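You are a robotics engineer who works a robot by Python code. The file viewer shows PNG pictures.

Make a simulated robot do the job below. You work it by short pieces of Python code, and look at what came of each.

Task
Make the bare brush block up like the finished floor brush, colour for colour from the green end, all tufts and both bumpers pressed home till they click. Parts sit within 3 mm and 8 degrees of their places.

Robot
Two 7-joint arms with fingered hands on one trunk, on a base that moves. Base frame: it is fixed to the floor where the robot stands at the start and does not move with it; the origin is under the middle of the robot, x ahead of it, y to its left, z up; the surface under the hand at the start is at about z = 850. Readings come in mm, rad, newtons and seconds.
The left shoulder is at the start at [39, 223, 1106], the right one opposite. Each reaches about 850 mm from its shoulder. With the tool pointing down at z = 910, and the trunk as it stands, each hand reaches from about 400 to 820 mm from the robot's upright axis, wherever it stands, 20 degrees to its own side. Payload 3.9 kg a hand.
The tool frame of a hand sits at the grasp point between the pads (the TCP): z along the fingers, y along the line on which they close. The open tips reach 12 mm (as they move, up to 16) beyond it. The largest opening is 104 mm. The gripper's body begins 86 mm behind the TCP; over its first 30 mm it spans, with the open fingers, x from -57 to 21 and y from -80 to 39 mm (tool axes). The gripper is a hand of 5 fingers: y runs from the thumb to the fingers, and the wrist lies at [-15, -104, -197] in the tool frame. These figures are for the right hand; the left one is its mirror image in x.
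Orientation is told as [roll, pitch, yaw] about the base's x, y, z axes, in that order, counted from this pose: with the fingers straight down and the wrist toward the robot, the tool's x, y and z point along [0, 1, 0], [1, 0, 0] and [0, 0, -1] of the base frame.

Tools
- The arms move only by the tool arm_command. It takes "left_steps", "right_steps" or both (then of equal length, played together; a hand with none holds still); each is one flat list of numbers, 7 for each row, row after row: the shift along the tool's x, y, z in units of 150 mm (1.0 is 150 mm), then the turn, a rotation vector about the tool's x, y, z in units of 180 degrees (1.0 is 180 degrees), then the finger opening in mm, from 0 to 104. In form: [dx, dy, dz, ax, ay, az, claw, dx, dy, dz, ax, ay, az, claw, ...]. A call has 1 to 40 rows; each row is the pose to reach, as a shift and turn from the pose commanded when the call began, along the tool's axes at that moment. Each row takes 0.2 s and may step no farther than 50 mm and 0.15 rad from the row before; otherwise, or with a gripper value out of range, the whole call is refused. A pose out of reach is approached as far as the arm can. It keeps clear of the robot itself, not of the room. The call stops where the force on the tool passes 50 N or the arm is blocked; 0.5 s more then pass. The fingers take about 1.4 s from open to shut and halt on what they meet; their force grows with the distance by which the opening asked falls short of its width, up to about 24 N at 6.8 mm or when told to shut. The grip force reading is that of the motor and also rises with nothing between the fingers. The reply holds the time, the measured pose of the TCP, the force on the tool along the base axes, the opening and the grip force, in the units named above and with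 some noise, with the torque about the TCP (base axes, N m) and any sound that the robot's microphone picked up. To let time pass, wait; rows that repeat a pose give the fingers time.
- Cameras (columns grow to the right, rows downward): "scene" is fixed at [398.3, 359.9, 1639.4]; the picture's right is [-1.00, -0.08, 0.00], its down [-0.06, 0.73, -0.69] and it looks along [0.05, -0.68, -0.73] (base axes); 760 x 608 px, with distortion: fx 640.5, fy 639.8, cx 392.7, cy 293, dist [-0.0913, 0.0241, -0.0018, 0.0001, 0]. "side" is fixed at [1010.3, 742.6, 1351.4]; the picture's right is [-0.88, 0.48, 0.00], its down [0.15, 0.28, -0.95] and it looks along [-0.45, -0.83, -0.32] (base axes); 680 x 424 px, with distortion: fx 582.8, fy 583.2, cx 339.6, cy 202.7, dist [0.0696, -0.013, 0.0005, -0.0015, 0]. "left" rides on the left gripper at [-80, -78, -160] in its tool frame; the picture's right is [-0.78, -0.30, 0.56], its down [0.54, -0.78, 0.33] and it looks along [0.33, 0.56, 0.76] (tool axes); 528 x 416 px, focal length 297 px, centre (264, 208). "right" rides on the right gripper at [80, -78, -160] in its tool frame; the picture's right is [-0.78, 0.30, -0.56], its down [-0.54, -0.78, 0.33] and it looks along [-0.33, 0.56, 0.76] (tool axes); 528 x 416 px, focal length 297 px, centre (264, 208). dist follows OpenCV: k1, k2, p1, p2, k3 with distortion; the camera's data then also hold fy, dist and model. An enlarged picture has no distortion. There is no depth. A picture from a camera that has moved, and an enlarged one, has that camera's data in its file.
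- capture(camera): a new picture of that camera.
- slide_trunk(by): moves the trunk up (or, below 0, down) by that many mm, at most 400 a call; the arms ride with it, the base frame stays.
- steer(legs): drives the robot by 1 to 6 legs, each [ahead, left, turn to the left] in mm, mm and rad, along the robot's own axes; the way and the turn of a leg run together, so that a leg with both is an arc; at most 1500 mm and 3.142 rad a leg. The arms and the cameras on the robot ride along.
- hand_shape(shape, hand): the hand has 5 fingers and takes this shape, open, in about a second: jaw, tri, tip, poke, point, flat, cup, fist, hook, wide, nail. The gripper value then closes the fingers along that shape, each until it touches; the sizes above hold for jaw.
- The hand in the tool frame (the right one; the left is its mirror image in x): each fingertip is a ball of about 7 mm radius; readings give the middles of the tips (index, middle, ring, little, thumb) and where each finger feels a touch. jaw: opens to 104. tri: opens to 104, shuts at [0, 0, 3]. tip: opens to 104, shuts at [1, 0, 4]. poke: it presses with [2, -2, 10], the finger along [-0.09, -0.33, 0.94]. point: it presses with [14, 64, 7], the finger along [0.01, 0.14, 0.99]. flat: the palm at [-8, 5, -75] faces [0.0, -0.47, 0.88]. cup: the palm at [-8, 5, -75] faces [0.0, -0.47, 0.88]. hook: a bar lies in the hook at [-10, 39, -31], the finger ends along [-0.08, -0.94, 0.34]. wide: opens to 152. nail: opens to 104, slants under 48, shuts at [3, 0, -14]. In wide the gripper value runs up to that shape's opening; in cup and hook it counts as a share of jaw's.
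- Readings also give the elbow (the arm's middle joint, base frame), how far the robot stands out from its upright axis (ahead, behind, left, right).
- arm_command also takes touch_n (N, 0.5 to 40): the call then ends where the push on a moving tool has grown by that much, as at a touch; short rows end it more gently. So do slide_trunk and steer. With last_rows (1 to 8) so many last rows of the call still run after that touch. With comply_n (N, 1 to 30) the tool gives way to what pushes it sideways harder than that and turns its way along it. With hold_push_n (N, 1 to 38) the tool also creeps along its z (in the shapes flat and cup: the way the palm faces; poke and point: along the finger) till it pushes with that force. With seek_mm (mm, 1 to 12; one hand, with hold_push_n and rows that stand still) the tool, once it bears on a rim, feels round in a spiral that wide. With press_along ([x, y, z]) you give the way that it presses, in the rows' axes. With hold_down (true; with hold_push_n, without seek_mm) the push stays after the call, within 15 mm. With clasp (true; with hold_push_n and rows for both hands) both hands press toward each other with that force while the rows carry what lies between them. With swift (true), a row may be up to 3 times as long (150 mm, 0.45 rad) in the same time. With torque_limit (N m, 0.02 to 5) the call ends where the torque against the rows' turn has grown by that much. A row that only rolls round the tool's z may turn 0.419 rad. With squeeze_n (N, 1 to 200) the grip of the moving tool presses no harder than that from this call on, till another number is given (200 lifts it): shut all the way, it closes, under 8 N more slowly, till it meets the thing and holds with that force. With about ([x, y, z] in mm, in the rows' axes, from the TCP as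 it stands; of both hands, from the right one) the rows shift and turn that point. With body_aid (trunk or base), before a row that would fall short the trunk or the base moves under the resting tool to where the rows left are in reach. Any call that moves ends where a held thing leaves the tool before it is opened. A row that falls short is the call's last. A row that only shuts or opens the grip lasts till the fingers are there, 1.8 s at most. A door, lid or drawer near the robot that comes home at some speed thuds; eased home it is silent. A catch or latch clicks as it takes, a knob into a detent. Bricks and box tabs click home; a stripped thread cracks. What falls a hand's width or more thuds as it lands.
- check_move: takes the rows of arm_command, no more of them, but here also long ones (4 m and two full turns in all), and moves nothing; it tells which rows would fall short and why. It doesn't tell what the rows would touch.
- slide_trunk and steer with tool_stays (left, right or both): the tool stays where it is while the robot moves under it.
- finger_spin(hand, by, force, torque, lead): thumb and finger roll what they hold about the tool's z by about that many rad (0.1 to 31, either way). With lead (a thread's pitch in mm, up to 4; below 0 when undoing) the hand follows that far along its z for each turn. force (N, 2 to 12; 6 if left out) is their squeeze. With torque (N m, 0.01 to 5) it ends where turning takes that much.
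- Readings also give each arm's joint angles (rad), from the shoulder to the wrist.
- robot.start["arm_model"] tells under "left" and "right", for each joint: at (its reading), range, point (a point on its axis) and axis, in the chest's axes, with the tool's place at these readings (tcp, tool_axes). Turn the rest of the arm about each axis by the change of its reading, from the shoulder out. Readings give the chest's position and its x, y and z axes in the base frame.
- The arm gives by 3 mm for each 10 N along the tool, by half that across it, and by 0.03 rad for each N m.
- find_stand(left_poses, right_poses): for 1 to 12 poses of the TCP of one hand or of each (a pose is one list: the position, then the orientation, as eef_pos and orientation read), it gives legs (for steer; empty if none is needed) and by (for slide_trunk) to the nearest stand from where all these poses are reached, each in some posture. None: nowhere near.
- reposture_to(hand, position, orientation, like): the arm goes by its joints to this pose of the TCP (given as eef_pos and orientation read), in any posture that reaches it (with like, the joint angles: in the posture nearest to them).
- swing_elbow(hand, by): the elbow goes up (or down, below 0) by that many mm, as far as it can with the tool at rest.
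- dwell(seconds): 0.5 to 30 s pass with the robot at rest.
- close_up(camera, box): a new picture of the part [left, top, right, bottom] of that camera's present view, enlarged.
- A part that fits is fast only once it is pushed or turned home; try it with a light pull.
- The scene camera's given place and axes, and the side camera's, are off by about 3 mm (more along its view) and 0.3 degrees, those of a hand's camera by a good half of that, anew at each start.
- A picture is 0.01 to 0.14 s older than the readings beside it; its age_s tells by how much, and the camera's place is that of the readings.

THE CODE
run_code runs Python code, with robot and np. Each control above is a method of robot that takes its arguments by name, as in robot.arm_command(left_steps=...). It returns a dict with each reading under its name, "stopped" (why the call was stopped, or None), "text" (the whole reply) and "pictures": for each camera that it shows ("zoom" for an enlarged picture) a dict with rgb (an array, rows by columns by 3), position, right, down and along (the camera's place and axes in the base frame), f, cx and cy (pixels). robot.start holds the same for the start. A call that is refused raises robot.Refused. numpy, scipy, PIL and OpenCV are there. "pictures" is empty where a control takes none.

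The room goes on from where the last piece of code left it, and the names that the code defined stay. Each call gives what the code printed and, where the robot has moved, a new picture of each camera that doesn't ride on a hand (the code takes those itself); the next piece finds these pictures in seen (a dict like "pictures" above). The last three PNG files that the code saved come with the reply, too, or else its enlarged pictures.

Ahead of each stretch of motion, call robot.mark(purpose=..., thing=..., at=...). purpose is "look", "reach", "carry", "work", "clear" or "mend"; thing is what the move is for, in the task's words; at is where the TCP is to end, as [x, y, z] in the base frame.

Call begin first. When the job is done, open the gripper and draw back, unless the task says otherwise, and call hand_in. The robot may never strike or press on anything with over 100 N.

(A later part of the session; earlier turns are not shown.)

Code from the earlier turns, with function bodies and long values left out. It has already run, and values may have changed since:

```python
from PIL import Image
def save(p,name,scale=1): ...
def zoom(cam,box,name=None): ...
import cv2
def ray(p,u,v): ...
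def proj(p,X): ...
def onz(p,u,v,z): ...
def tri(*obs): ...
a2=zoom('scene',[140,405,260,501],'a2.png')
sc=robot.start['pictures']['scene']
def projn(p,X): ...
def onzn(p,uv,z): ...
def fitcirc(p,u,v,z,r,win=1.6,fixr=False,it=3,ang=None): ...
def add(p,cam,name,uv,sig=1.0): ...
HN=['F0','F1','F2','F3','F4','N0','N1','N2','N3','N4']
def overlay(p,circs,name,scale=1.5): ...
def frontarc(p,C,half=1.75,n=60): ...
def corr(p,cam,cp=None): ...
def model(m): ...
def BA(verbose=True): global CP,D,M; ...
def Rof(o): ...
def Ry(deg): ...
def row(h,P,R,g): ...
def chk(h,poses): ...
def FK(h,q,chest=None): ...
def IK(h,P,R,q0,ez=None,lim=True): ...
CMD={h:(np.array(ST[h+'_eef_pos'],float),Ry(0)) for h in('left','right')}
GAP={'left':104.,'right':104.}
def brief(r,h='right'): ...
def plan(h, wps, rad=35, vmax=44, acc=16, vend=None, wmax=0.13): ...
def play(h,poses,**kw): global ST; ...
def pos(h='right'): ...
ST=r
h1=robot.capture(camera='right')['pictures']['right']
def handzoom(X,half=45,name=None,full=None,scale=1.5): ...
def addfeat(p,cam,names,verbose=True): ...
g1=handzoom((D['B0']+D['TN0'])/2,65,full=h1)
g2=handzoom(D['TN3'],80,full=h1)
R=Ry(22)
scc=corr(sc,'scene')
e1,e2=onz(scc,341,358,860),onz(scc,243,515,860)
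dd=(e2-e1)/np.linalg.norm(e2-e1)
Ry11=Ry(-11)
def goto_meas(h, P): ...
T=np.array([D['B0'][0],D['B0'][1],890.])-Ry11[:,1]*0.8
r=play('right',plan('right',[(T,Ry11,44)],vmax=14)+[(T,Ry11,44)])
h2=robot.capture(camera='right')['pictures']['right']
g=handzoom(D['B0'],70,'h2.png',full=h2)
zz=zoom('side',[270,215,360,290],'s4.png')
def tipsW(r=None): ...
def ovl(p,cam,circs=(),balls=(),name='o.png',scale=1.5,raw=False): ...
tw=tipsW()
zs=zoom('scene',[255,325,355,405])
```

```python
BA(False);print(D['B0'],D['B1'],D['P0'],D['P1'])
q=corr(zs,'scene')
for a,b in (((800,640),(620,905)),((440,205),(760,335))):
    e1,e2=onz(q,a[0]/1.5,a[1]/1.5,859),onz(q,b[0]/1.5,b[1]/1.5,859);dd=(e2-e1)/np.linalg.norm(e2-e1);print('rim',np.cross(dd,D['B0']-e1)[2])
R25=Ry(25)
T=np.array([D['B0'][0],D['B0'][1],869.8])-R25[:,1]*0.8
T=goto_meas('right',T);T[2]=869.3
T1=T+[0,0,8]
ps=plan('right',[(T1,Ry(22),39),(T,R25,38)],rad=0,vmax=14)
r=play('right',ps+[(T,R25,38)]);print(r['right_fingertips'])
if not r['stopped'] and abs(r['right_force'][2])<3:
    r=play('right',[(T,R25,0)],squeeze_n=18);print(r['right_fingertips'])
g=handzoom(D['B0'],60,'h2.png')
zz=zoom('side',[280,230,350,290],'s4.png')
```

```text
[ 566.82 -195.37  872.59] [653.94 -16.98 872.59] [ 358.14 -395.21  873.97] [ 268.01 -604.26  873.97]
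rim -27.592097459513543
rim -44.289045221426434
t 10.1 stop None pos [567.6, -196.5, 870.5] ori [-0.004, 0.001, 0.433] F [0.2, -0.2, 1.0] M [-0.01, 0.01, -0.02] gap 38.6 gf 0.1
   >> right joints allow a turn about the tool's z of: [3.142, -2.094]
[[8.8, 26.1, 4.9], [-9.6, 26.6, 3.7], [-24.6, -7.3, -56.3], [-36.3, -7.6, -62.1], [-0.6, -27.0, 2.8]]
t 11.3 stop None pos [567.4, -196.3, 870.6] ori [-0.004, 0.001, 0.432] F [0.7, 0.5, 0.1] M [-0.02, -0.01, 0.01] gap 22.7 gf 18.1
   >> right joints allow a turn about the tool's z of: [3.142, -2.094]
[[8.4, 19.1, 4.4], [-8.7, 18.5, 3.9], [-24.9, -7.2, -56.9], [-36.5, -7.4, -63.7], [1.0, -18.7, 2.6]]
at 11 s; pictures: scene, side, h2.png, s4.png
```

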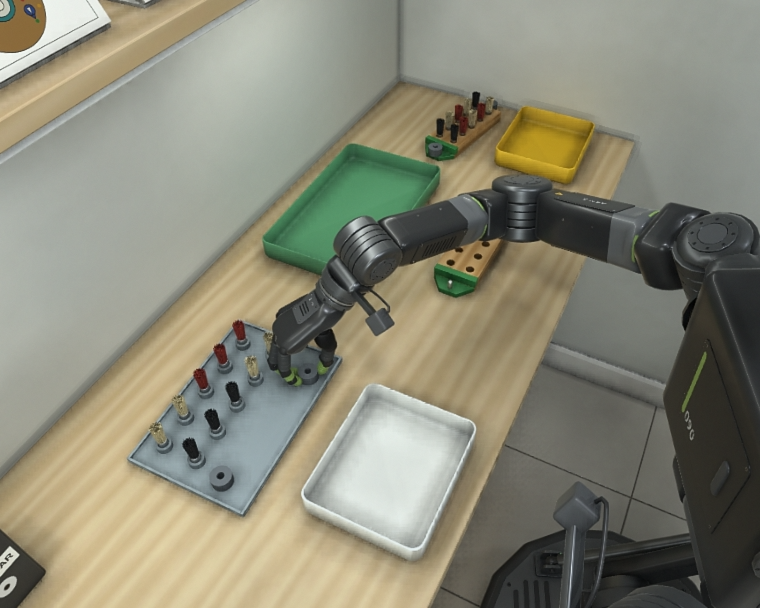

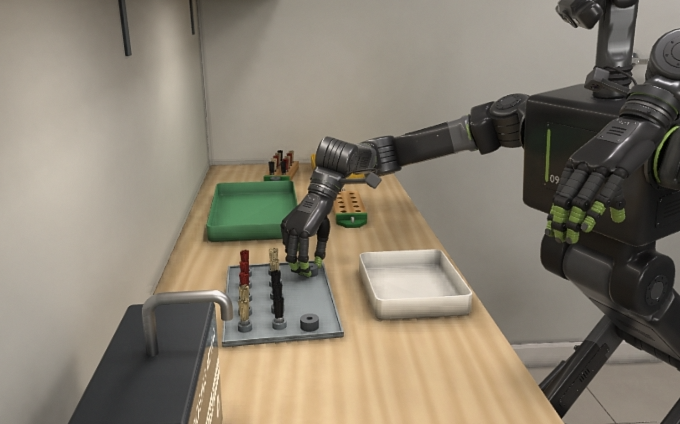

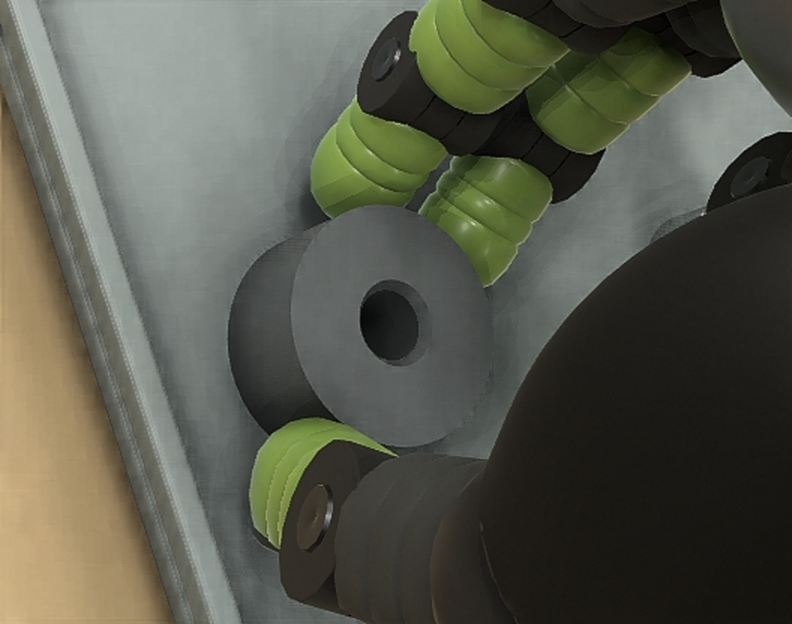

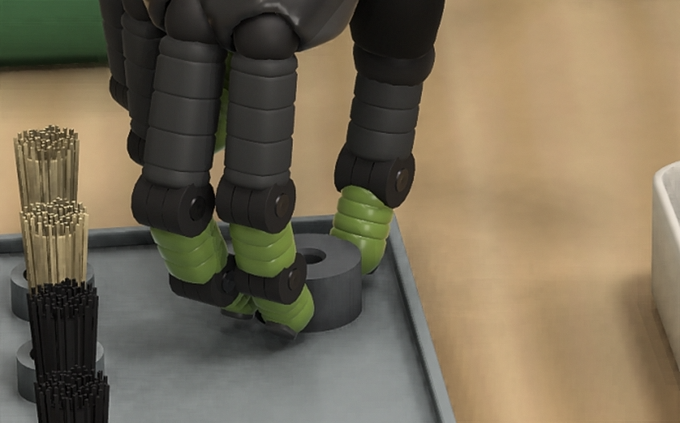

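```python
def held_bumper(p,ztool,r=None):
    r=r or ST;Rt=Rof(r['right_orientation']);P=np.array(r['right_eef_pos']);q=corr(p,'right')
    C=P+Rt@np.array([0,1,ztool]);uv=projn(q,C)[0]
    c,rr,e=fitcirc(q,*uv,C[2],15,win=2.5)
    W=onzn(q,c,C[2])[0];return Rt.T@(W-P),rr,e,W
hb_=held_bumper(g,870.6-872.6);print(hb_)
OFF=hb_[0].copy()
T=D['P0']-Ry11@np.array([OFF[0],OFF[1],0]);T[2]=893.
robot.mark(purpose='carry',thing='first bumper',at=[float(T[0]),float(T[1]),874.])
c0=CMD['right'][0]
ps=plan('right',[([c0[0],c0[1],930],R25,0),([T[0],T[1],930],Ry11,0),(T,Ry11,0)],rad=40)
r=play('right',ps+[ps[-1]]);print(T,r['right_joint angles'],r['right_elbow'])
g=handzoom(pos()-[0,0,10],70,'h2.png');print(held_bumper(g,-2))
zz=zoom('side',[318,178,388,236],'s4.png')
zs=zoom('scene',[405,235,505,315],'s5.png')
```

```text
(array([-0.71, -0.35, -2.  ]), np.float64(16.74854955031797), 2.2141180218179177, array([ 567.38, -197.08,  872.6 ]))
t 15.1 stop None pos [358.0, -394.2, 892.3] ori [-0.001, 0.004, -0.19] F [-0.6, -0.6, -0.3] M [0.0, 0.02, -0.02] gap 21.1 gf 17.6
   >> right joints allow a turn about the tool's z of: [1.047, -3.84]
[ 358.62 -394.58  893.  ] [0.953, 1.803, -1.004, 2.381, 1.019, -0.969, 1.04] [1.7, -543.9, 1150.7]
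(array([-1.63,  1.66, -2.  ]), np.float64(15.085228446783143), 0.3557815758439974, array([ 359.33, -396.11,  894.3 ]))
at 15 s; pictures: scene, side, h2.png, s4.png, s5.png
```

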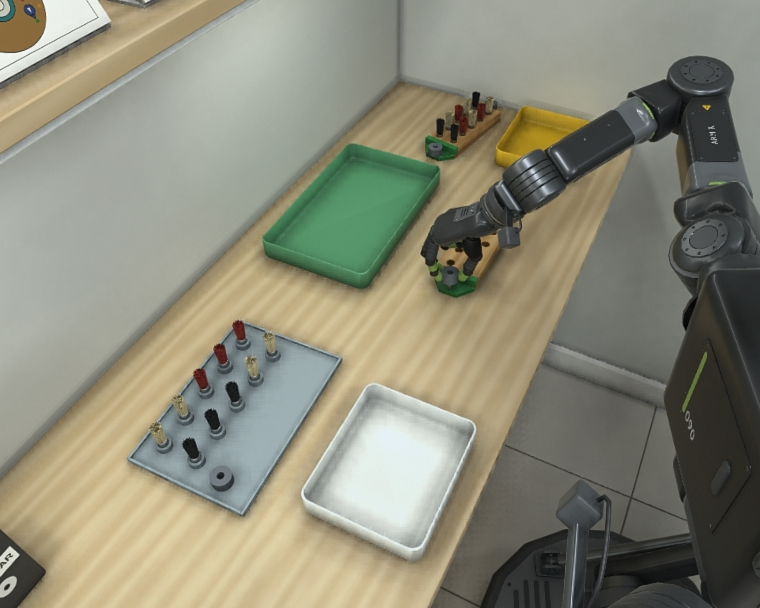

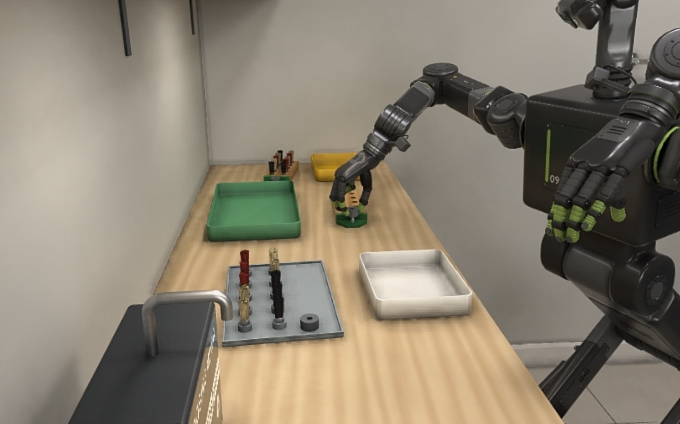

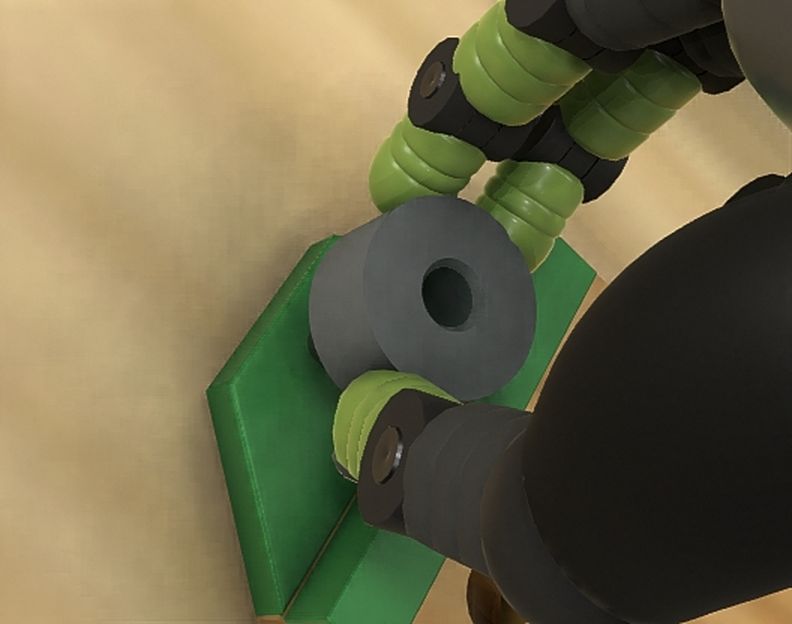

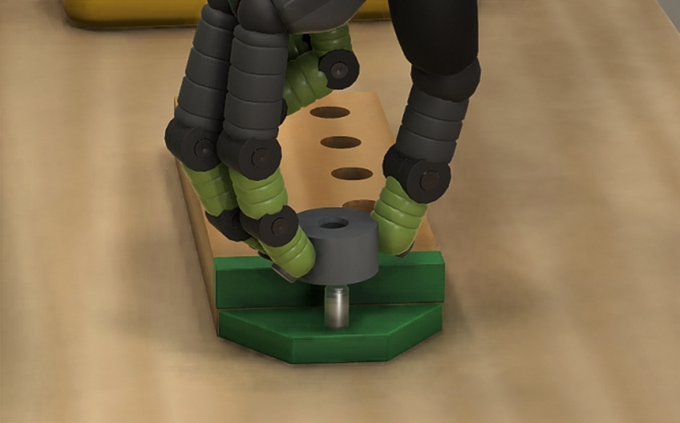

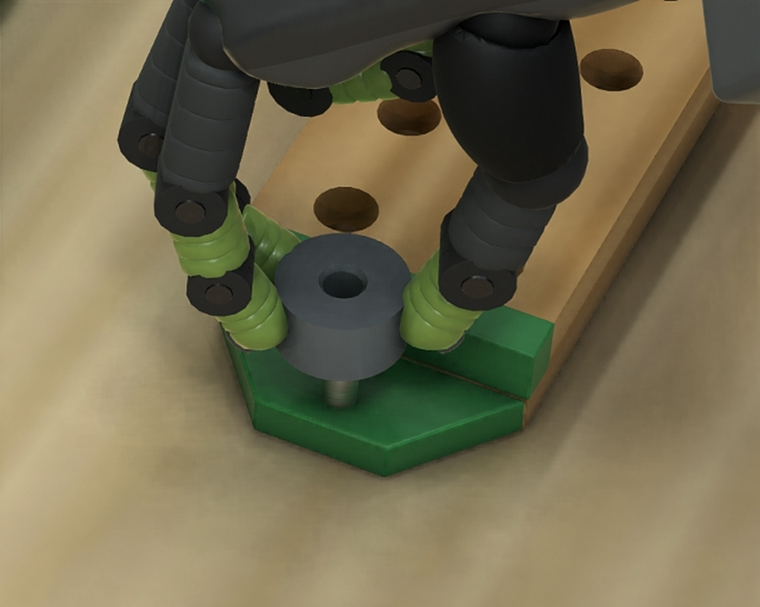

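```python
def tric(*obs): return tri(*[(corr(p,c),u,v) for p,c,(u,v) in obs])
cs,rs,es=fitcirc(zs,343,281,894.3,15,win=1.5);cd,rd,ed=fitcirc(zz,335,222,894.3,15,win=1.5);ch,rh,eh=fitcirc(g,451/1.5,297/1.5,894.3,15,win=1.5)
print(cs,rs,es,cd,rd,ed,ch,rh,eh)
print(tric((zs,'scene',cs),(zz,'side',cd)),tric((zs,'scene',cs),(zz,'side',cd),(g,'right',ch)),D['P0'])
X=tric((zs,'scene',cs),(zz,'side',cd))[0]
circs=[(X,15),(X-[0,0,16],15),(D['P0'],3),(D['P0']-[0,0,14],4),(D['F0'],7.4),(D['N0'],7.4),(D['N2'],7.4)]
ovl(zs,'scene',circs,[],'o1.png');ovl(zz,'side',circs,[],'o2.png');ovl(g,'right',circs,[],'o3.png')
print(ST['right_fingertips'],ST['chest position'])
```

```text
[343.03 280.55] 15.074886006971424 0.5651653057010688 [332.95 222.05] 15.049959551730794 0.4763600889844284 [301.58 196.25] 15.124312660026915 0.3844209114368097
(array([ 359.58, -395.29,  896.51]), [0.0, 0.0]) (array([ 359.22, -395.52,  896.07]), [0.37, 0.34, 0.66]) [ 358.14 -395.21  873.97]
[[9.3, 17.4, 3.4], [-8.7, 18.5, 3.9], [-24.9, -4.0, -66.4], [-36.5, -5.4, -71.0], [0.6, -17.9, 3.4]] [-1.4, 0.0, 1108.0]
at 15 s; pictures: o1.png, o2.png, o3.png
```

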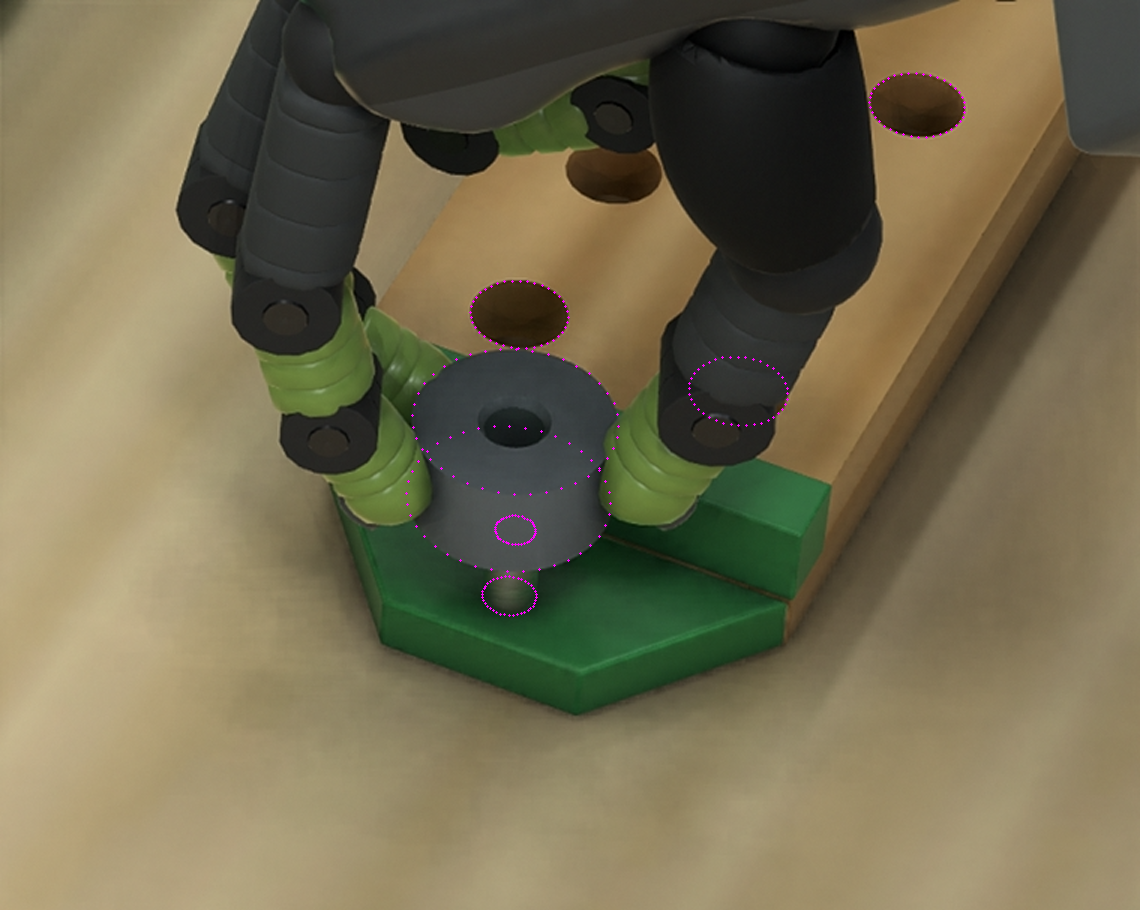

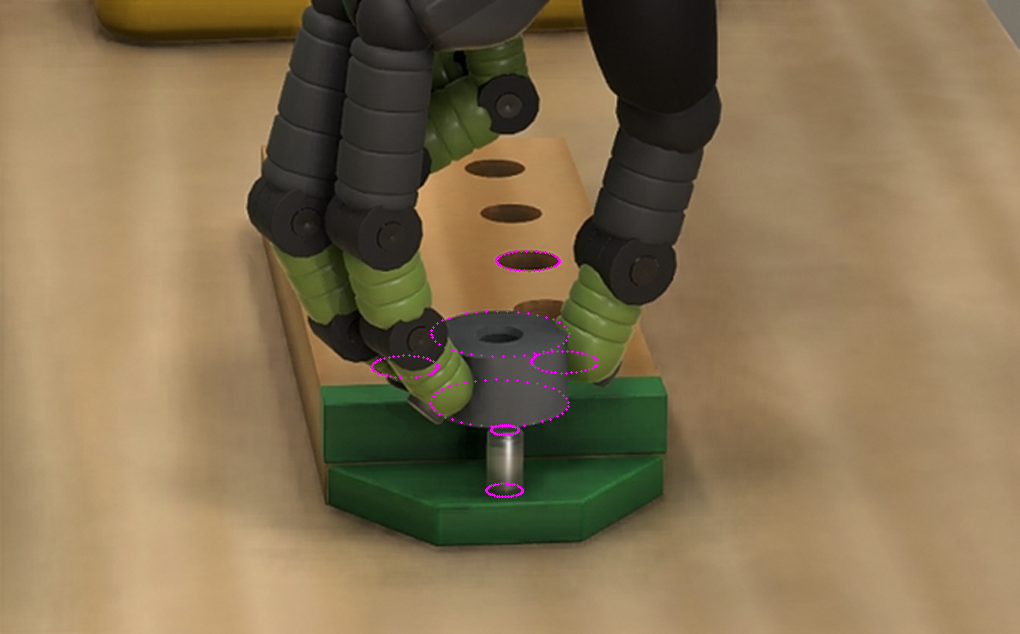

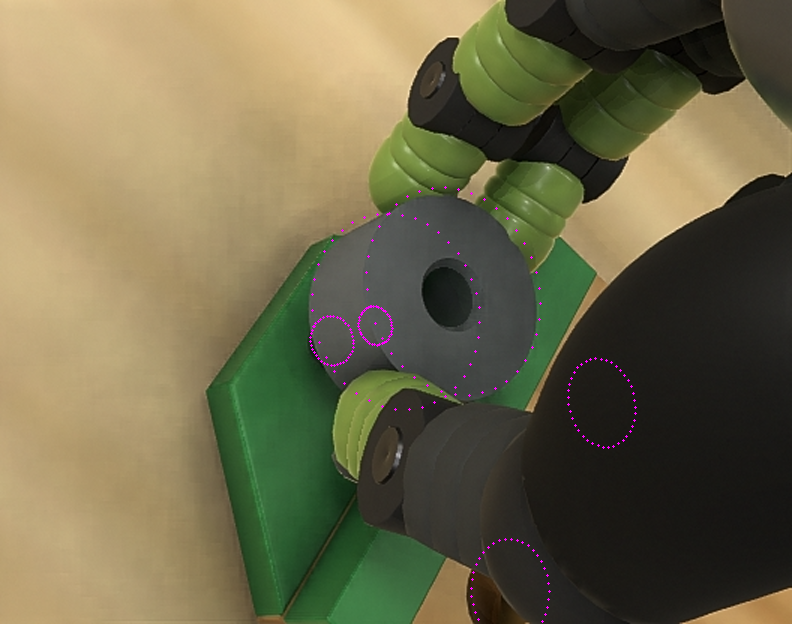

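```python
c0=CMD['right'][0].copy();dxy=np.array([-1.3,0.1,0])
ps=[(c0+dxy*min(1,k/2+.2)-[0,0,z],Ry11,0) for k,z in enumerate((2,4.5,8,11.5,14.5),1)]
cm=ps[-1][0].copy()
r=play('right',ps,touch_n=6)
if not r['stopped']:
    CMD['right']=(cm,Ry11)
    robot.mark(purpose='work',thing='first bumper, press home',at=[float(cm[0]),float(cm[1]),872.])
    r=play('right',[(cm,Ry11,0)]*7,hold_push_n=14);print(r['right_fingertips'])
zz=zoom('side',[318,178,388,236],'s4.png')
zs=zoom('scene',[405,235,505,315],'s5.png')
```

```text
t 16.5 stop None pos [358.5, -394.0, 879.3] ori [-0.001, 0.004, -0.19] F [0.0, 0.5, 0.5] M [-0.01, 0.01, 0.01] gap 21.6 gf 17.9
   >> right joints allow a turn about the tool's z of: [1.047, -3.84]
t 18.0 stop None pos [358.0, -394.1, 871.4] ori [-0.002, -0.007, -0.189] F [-1.0, -1.5, 12.7] M [-0.02, -0.06, -0.01] gap 21.9 gf 18.3
   >> right joints allow a turn about the tool's z of: [1.92, -3.84]
   >> heard: snap
[[9.2, 17.7, 4.5], [-8.8, 18.3, 2.5], [-24.9, -4.0, -66.4], [-36.5, -5.4, -71.0], [-1.0, -17.6, 3.3]]
at 18 s; pictures: scene, side, s4.png, s5.png
```

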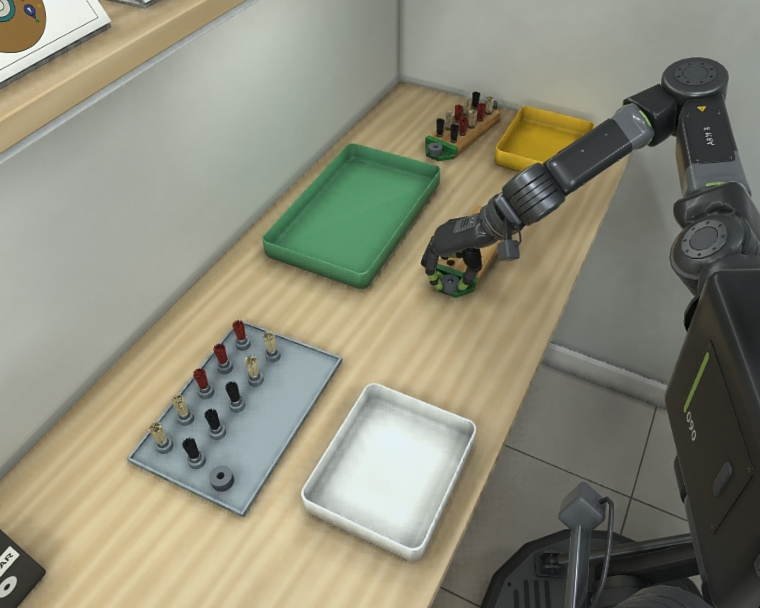

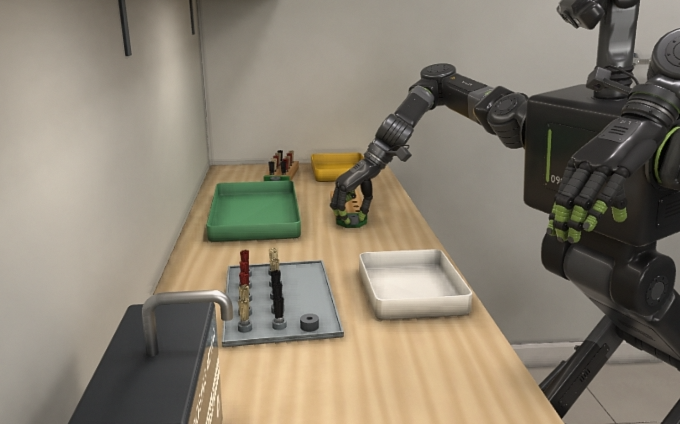

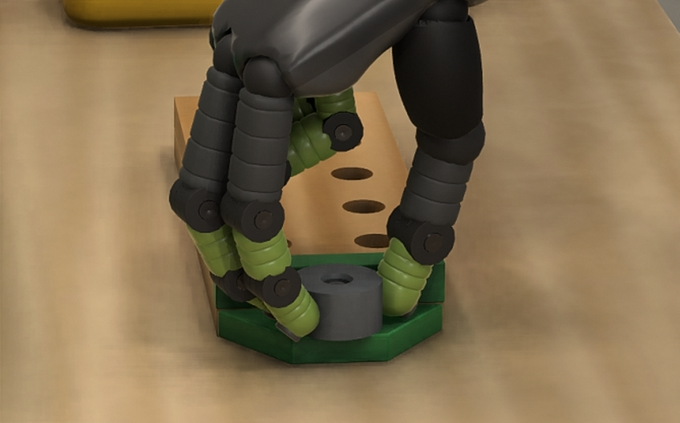

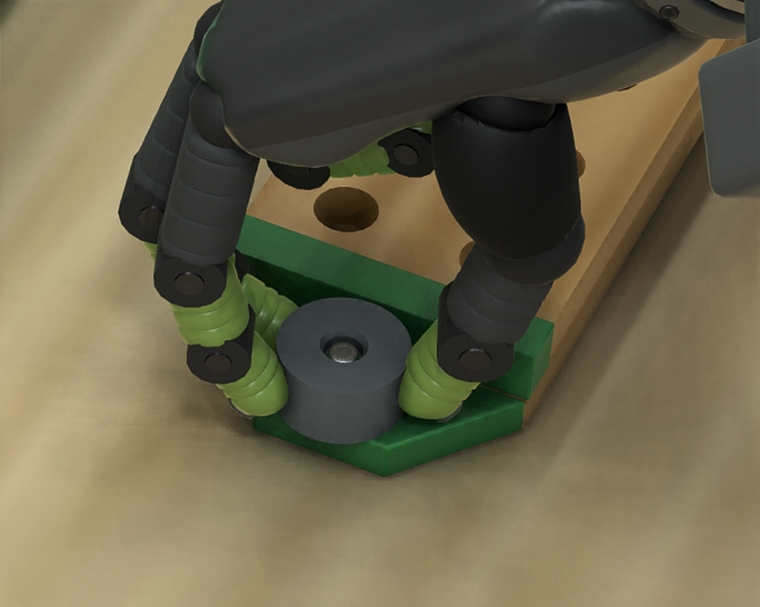

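```python
robot.mark(purpose='work',thing='first bumper, light pull',at=[358.,-394.,873.])
c0=CMD['right'][0].copy()
r=play('right',[(c0+[0,0,1.5],Ry11,0)]*3)
zz=zoom('side',[318,178,388,236],'s4.png')
```

```text
t 18.7 stop None pos [358.0, -394.1, 871.7] ori [-0.002, -0.004, -0.19] F [-0.7, -1.4, 10.2] M [0.0, -0.06, -0.01] gap 21.9 gf 17.7
   >> right joints allow a turn about the tool's z of: [1.047, -3.84]
at 19 s; pictures: scene, side, s4.png
```

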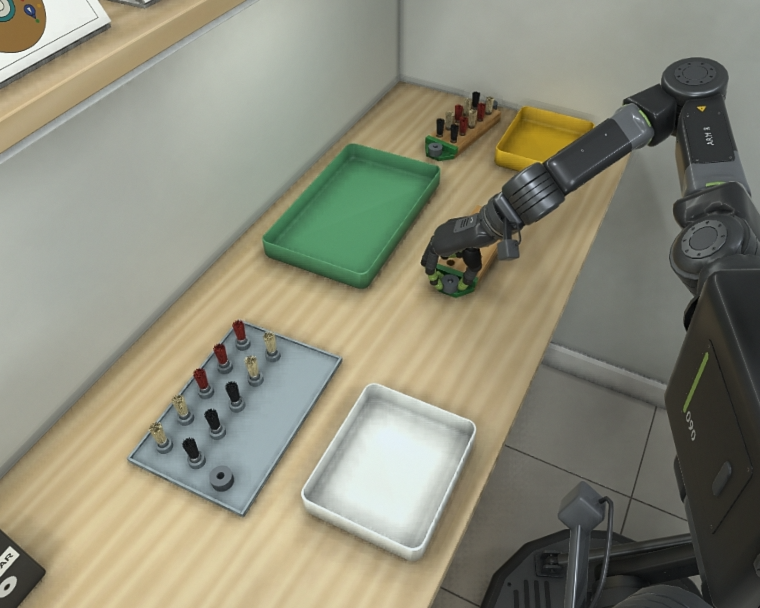

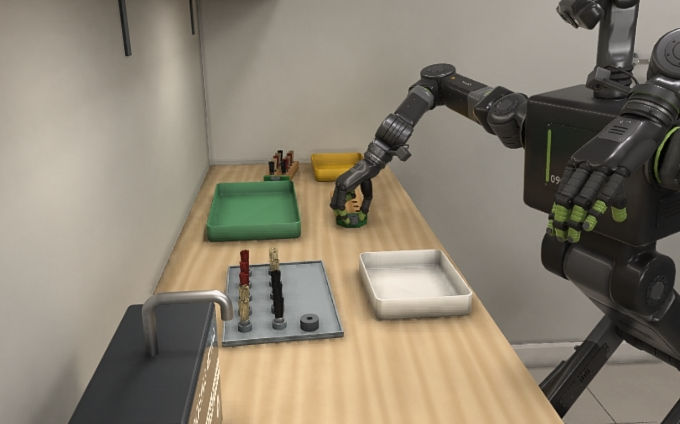

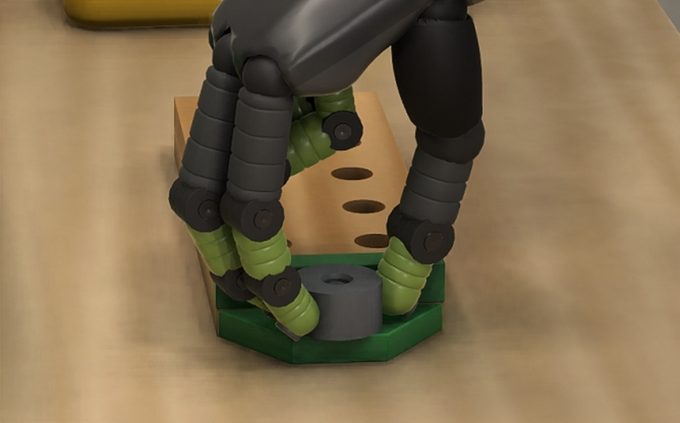

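```python
c0=CMD['right'][0].copy()
r=play('right',[(c0+[0,0,4],Ry11,0)]+[(c0+[0,0,7],Ry11,0)]*3)
zz=zoom('side',[318,178,388,236],'s4.png')
```

```text
t 19.6 stop None pos [358.0, -395.0, 874.5] ori [0.0, 0.001, -0.189] F [-0.2, 0.6, -0.7] M [0.0, -0.05, 0.03] gap 21.8 gf 17.3
   >> right joints allow a turn about the tool's z of: [1.047, -3.84]
at 20 s; pictures: scene, side, s4.png
```

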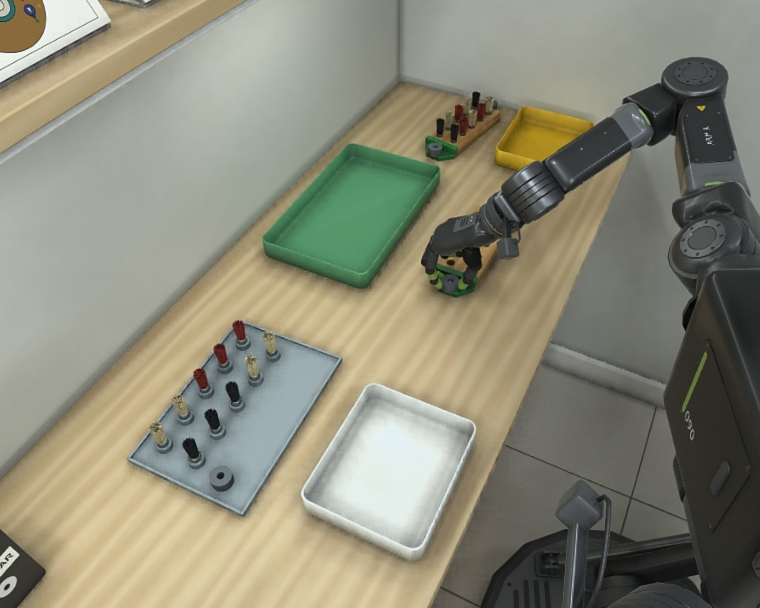

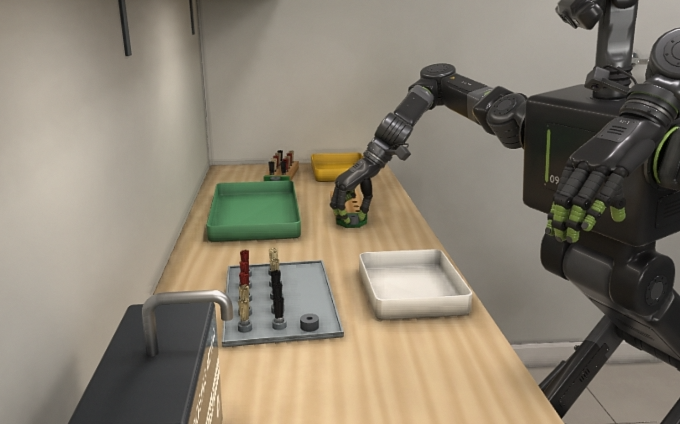

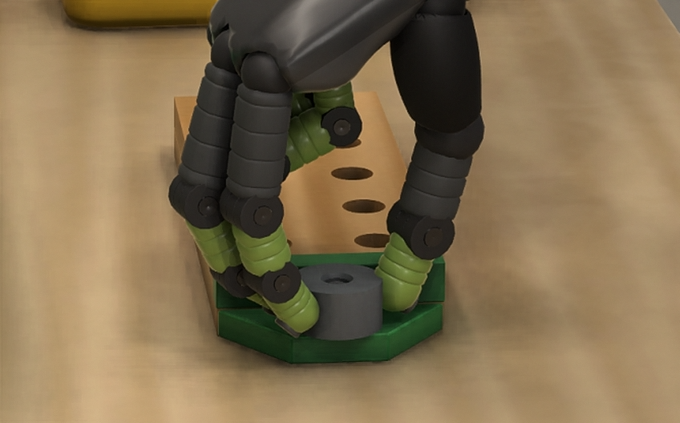

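```python
CMD['right']=(pos()+[0,0,.4],Ry11)
def chkplan(ps,h='right'):
    rows=[];[rows.extend(row(h,P,R,g)) for P,R,g in ps]
    r=robot.check_move(**{h+'_steps':[float(x) for x in rows]});return r['text'].split('\n')[0]
c0=CMD['right'][0].copy();Rb=Ry(10)
T=D['B1']-Rb[:,1]*.8;T[2]=884
GAP['right']=38
ps=plan('right',[([c0[0],c0[1],935],Ry11,38),([T[0],T[1],935],Rb,40),(T,Rb,40)],rad=40)
print(len(ps),chkplan(ps),ST['right_joint angles'],ST['right_elbow'])
print(chk('right',[([c0[0],c0[1],950],Ry11),([D['TF4'][0],D['TF4'][1],950],Ry(22))])['text'])
```

```text
17 every row is in reach [0.922, 1.791, -1.049, 2.377, 0.937, -0.93, 1.086] [4.9, -548.9, 1150.4]
every row is in reach
right fingertips at the last pose, as now bent (base frame): [[761.0, -46.0, 945.0], [768.0, -62.0, 946.0], [753.0, -85.0, 1015.0], [757.0, -97.0, 1020.0], [731.0, -67.0, 946.0]]
at 20 s; pictures: scene, side
```

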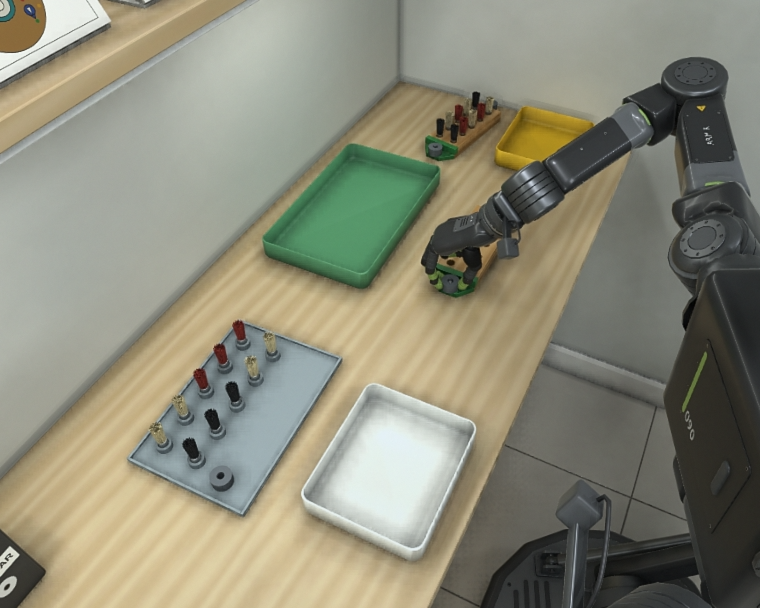

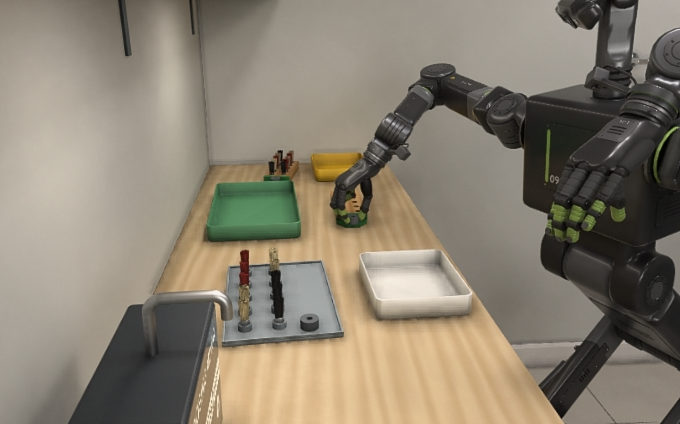

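```python
q=corr(a2,'scene')
e1,e2=onz(q,60,395,860.3),onz(q,480,600,860.3);dd=(e2-e1)/np.linalg.norm(e2-e1);print('end rim',np.cross(dd,D['B1']-e1)[2],np.degrees(np.arctan2(dd[1],dd[0])))
print(D['TN4']-D['B1'])
zs=zoom('scene',[405,225,505,305],'s5.png')
Rt=Rof(ST['right_orientation']);P=pos()
def toolplane(p,cam,uv,x):
    o,d=ray(corr(p,cam),*uv);o=Rt.T@(o-P);d=Rt.T@d;return o+d*(x-o[0])/d[0]
for uv in ((341,128),(305,150),(305,170)):
    print([toolplane(zz,'side',uv,x) for x in(-18,-25,-36)])
print('PIP',toolplane(zz,'side',(262,212),17),'DIP',toolplane(zz,'side',(283,284),16),'thumb IP',toolplane(zz,'side',(435,237),9))
save(zz,'s4.png',1.5)
```

```text
end rim 29.072936763524034 159.24625553910846
[ 42.3  -25.51  -6.03]
[array([-18.  ,  -7.14, -47.8 ]), array([-25.  ,  -9.56, -45.41]), array([-36.  , -13.35, -41.66])]
[array([-18.  ,   5.27, -41.43]), array([-25.  ,   2.93, -39.01]), array([-36.  ,  -0.75, -35.2 ])]
[array([-18.  ,   5.24, -34.52]), array([-25.  ,   2.9 , -32.06]), array([-36.  ,  -0.79, -28.19])]
PIP [ 17.    31.36 -34.15] DIP [16.   23.9  -8.54] thumb IP [  9.   -30.57 -16.44]
at 20 s; pictures: s5.png, s4.png
```

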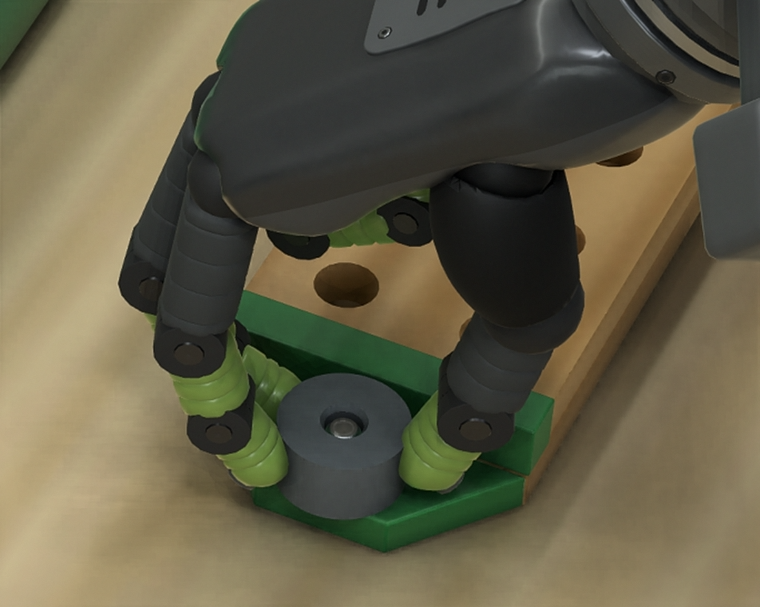

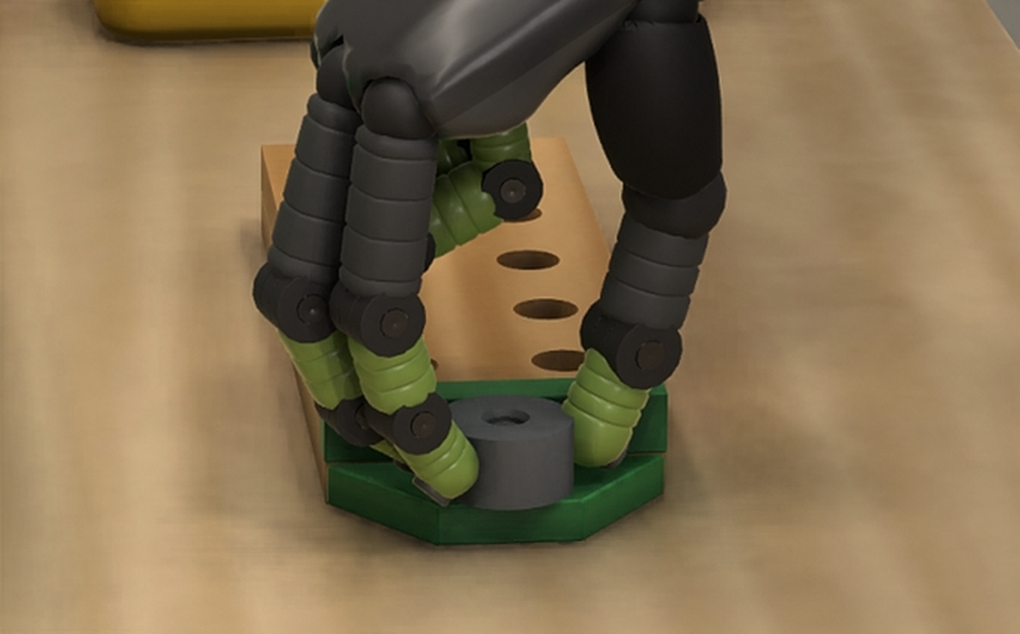

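```python
R22=Ry(22)
GAP['right']=0
c0=CMD['right'][0].copy()
robot.mark(purpose='clear',thing='first bumper',at=[float(c0[0]),float(c0[1]),900.])
r=play('right',[(c0,Ry11,36)])
T=D['TN0']-R22[:,1]*1.0;T[2]=921
robot.mark(purpose='reach',thing='cream tuft',at=[float(T[0]),float(T[1]),898.])
ps=plan('right',[([c0[0],c0[1],940],Ry11,36),([T[0],T[1],945],R22,28),(T,R22,28)],rad=[40,22])
print(len(ps),chkplan(ps))
r=play('right',ps);print(T,r['right_fingertips'],r['right_joint angles'],r['right_elbow'])
g=handzoom(pos()-[0,0,25],70)
C=D['TN0'].copy();tw=tipsW()
circs=[(C,11.5),((C[0],C[1],874.6),7),((C[0],C[1],906.6),9)]
ovl(g,'right',circs,[(tw[i],7) for i in(0,1,4)],'o1.png')
zb=zoom('scene',[415,195,535,305]);ovl(zb,'scene',[(D[n],7.4) for n in HN]+[(D['P0']+[0,0,2.4],15)],[],'o2.png')
```

```text
t 21.2 stop None pos [356.7, -394.2, 874.5] ori [0.0, 0.003, -0.191] F [0.1, 0.5, -0.2] M [-0.01, 0.06, 0.03] gap 35.5 gf 0.1
   >> right joints allow a turn about the tool's z of: [1.047, -3.84]
13 every row is in reach
t 25.0 stop None pos [626.4, -231.0, 920.7] ori [-0.001, 0.002, 0.38] F [-0.2, -0.6, 0.4] M [-0.01, 0.01, -0.01] gap 28.2 gf 0.1
   >> right joints allow a turn about the tool's z of: [2.443, -1.222]
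[ 626.9  -230.81  921.  ] [[9.3, 21.0, 4.9], [-8.5, 20.8, 4.7], [-25.4, -7.2, -55.3], [-36.7, -8.3, -61.5], [0.0, -21.7, 2.9]] [1.283, 0.702, -0.894, 1.447, 1.08, -1.295, 0.19] [280.9, -424.1, 1020.1]
at 25 s; pictures: scene, side, o1.png, o2.png
```

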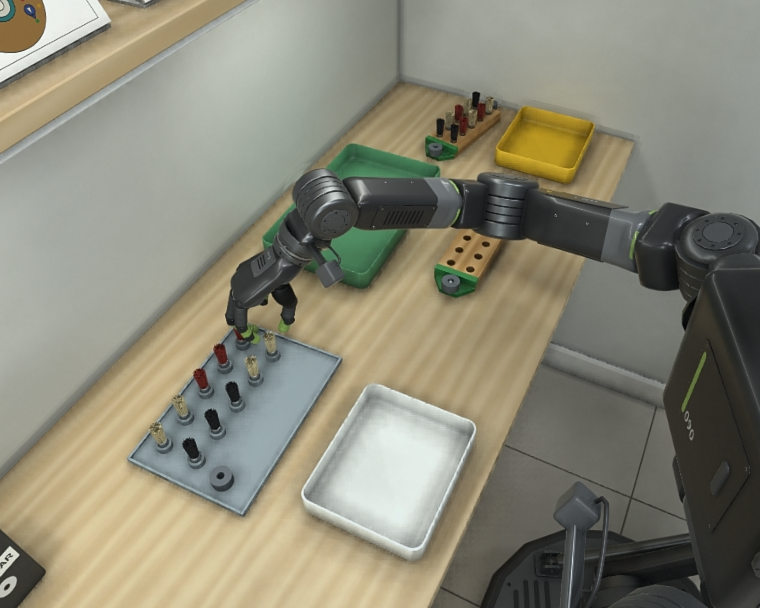

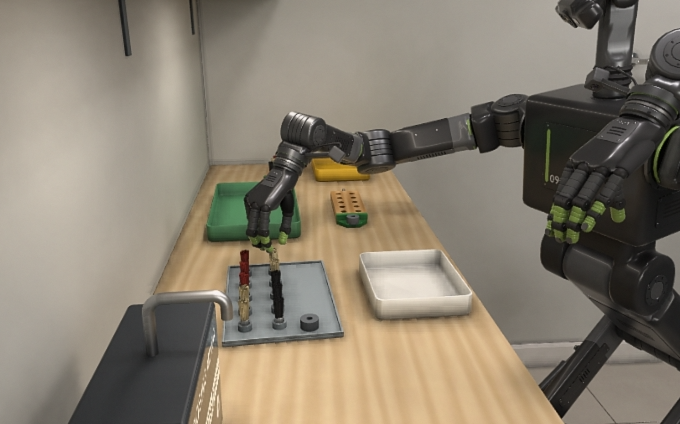

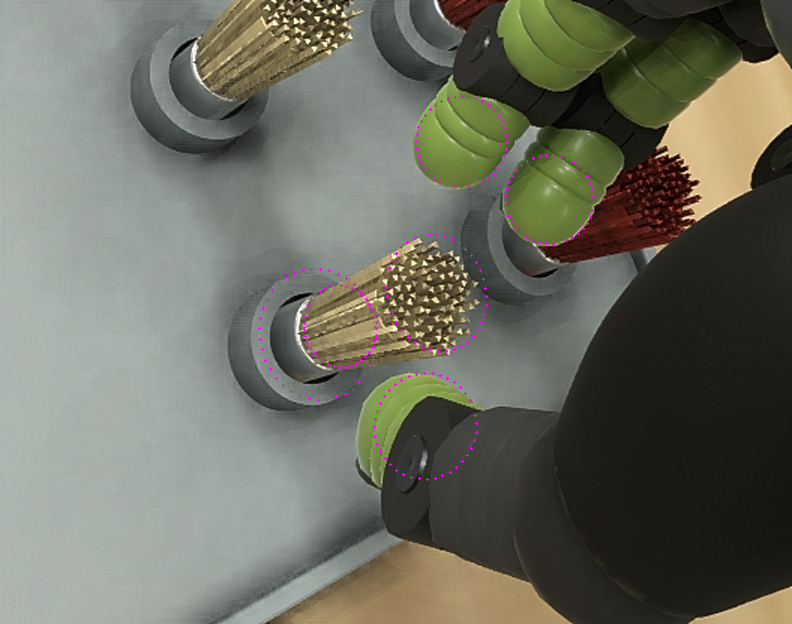

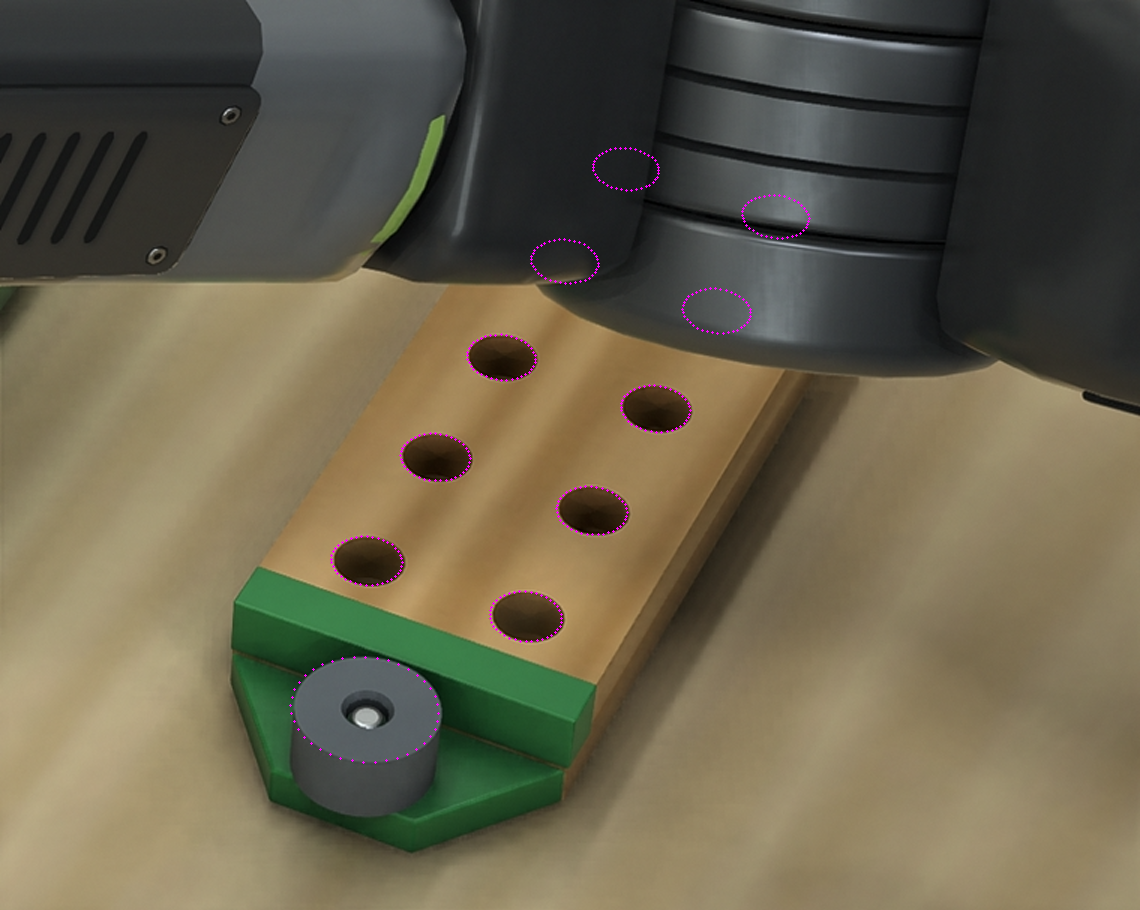

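```python
T=CMD['right'][0].copy();T[2]=897.5;T[:2]+=[0.2,0.4]
r=play('right',plan('right',[(T,R22,28)],vmax=14))
r=play('right',[(T,R22,0)],squeeze_n=14);print(r['right_fingertips'],r['right_elbow'])
g=handzoom(pos()-[0,0,15],60)
tw=tipsW();ovl(g,'right',circs,[(tw[i],7) for i in(0,1,4)],'o1.png')
zs=zoom('scene',[225,300,325,380]);ovl(zs,'scene',circs,[],'o2.png')
```

```text
t 26.1 stop None pos [627.5, -228.7, 896.8] ori [-0.001, 0.002, 0.38] F [0.7, 0.8, 0.2] M [-0.01, -0.02, -0.01] gap 28.2 gf 0.0
   >> right joints allow a turn about the tool's z of: [2.443, -1.396]
t 27.4 stop None pos [627.6, -228.7, 897.0] ori [-0.001, 0.002, 0.38] F [-0.4, 0.1, -0.5] M [0.01, 0.0, -0.01] gap 9.0 gf 10.2
   >> right joints allow a turn about the tool's z of: [2.443, -1.396]
[[7.8, 9.9, 3.8], [-8.7, 13.3, 4.6], [-24.3, -7.2, -57.5], [-36.3, -8.4, -63.6], [-0.1, -10.4, 2.7]] [277.4, -425.6, 1012.5]
at 27 s; pictures: scene, side, o1.png, o2.png
```

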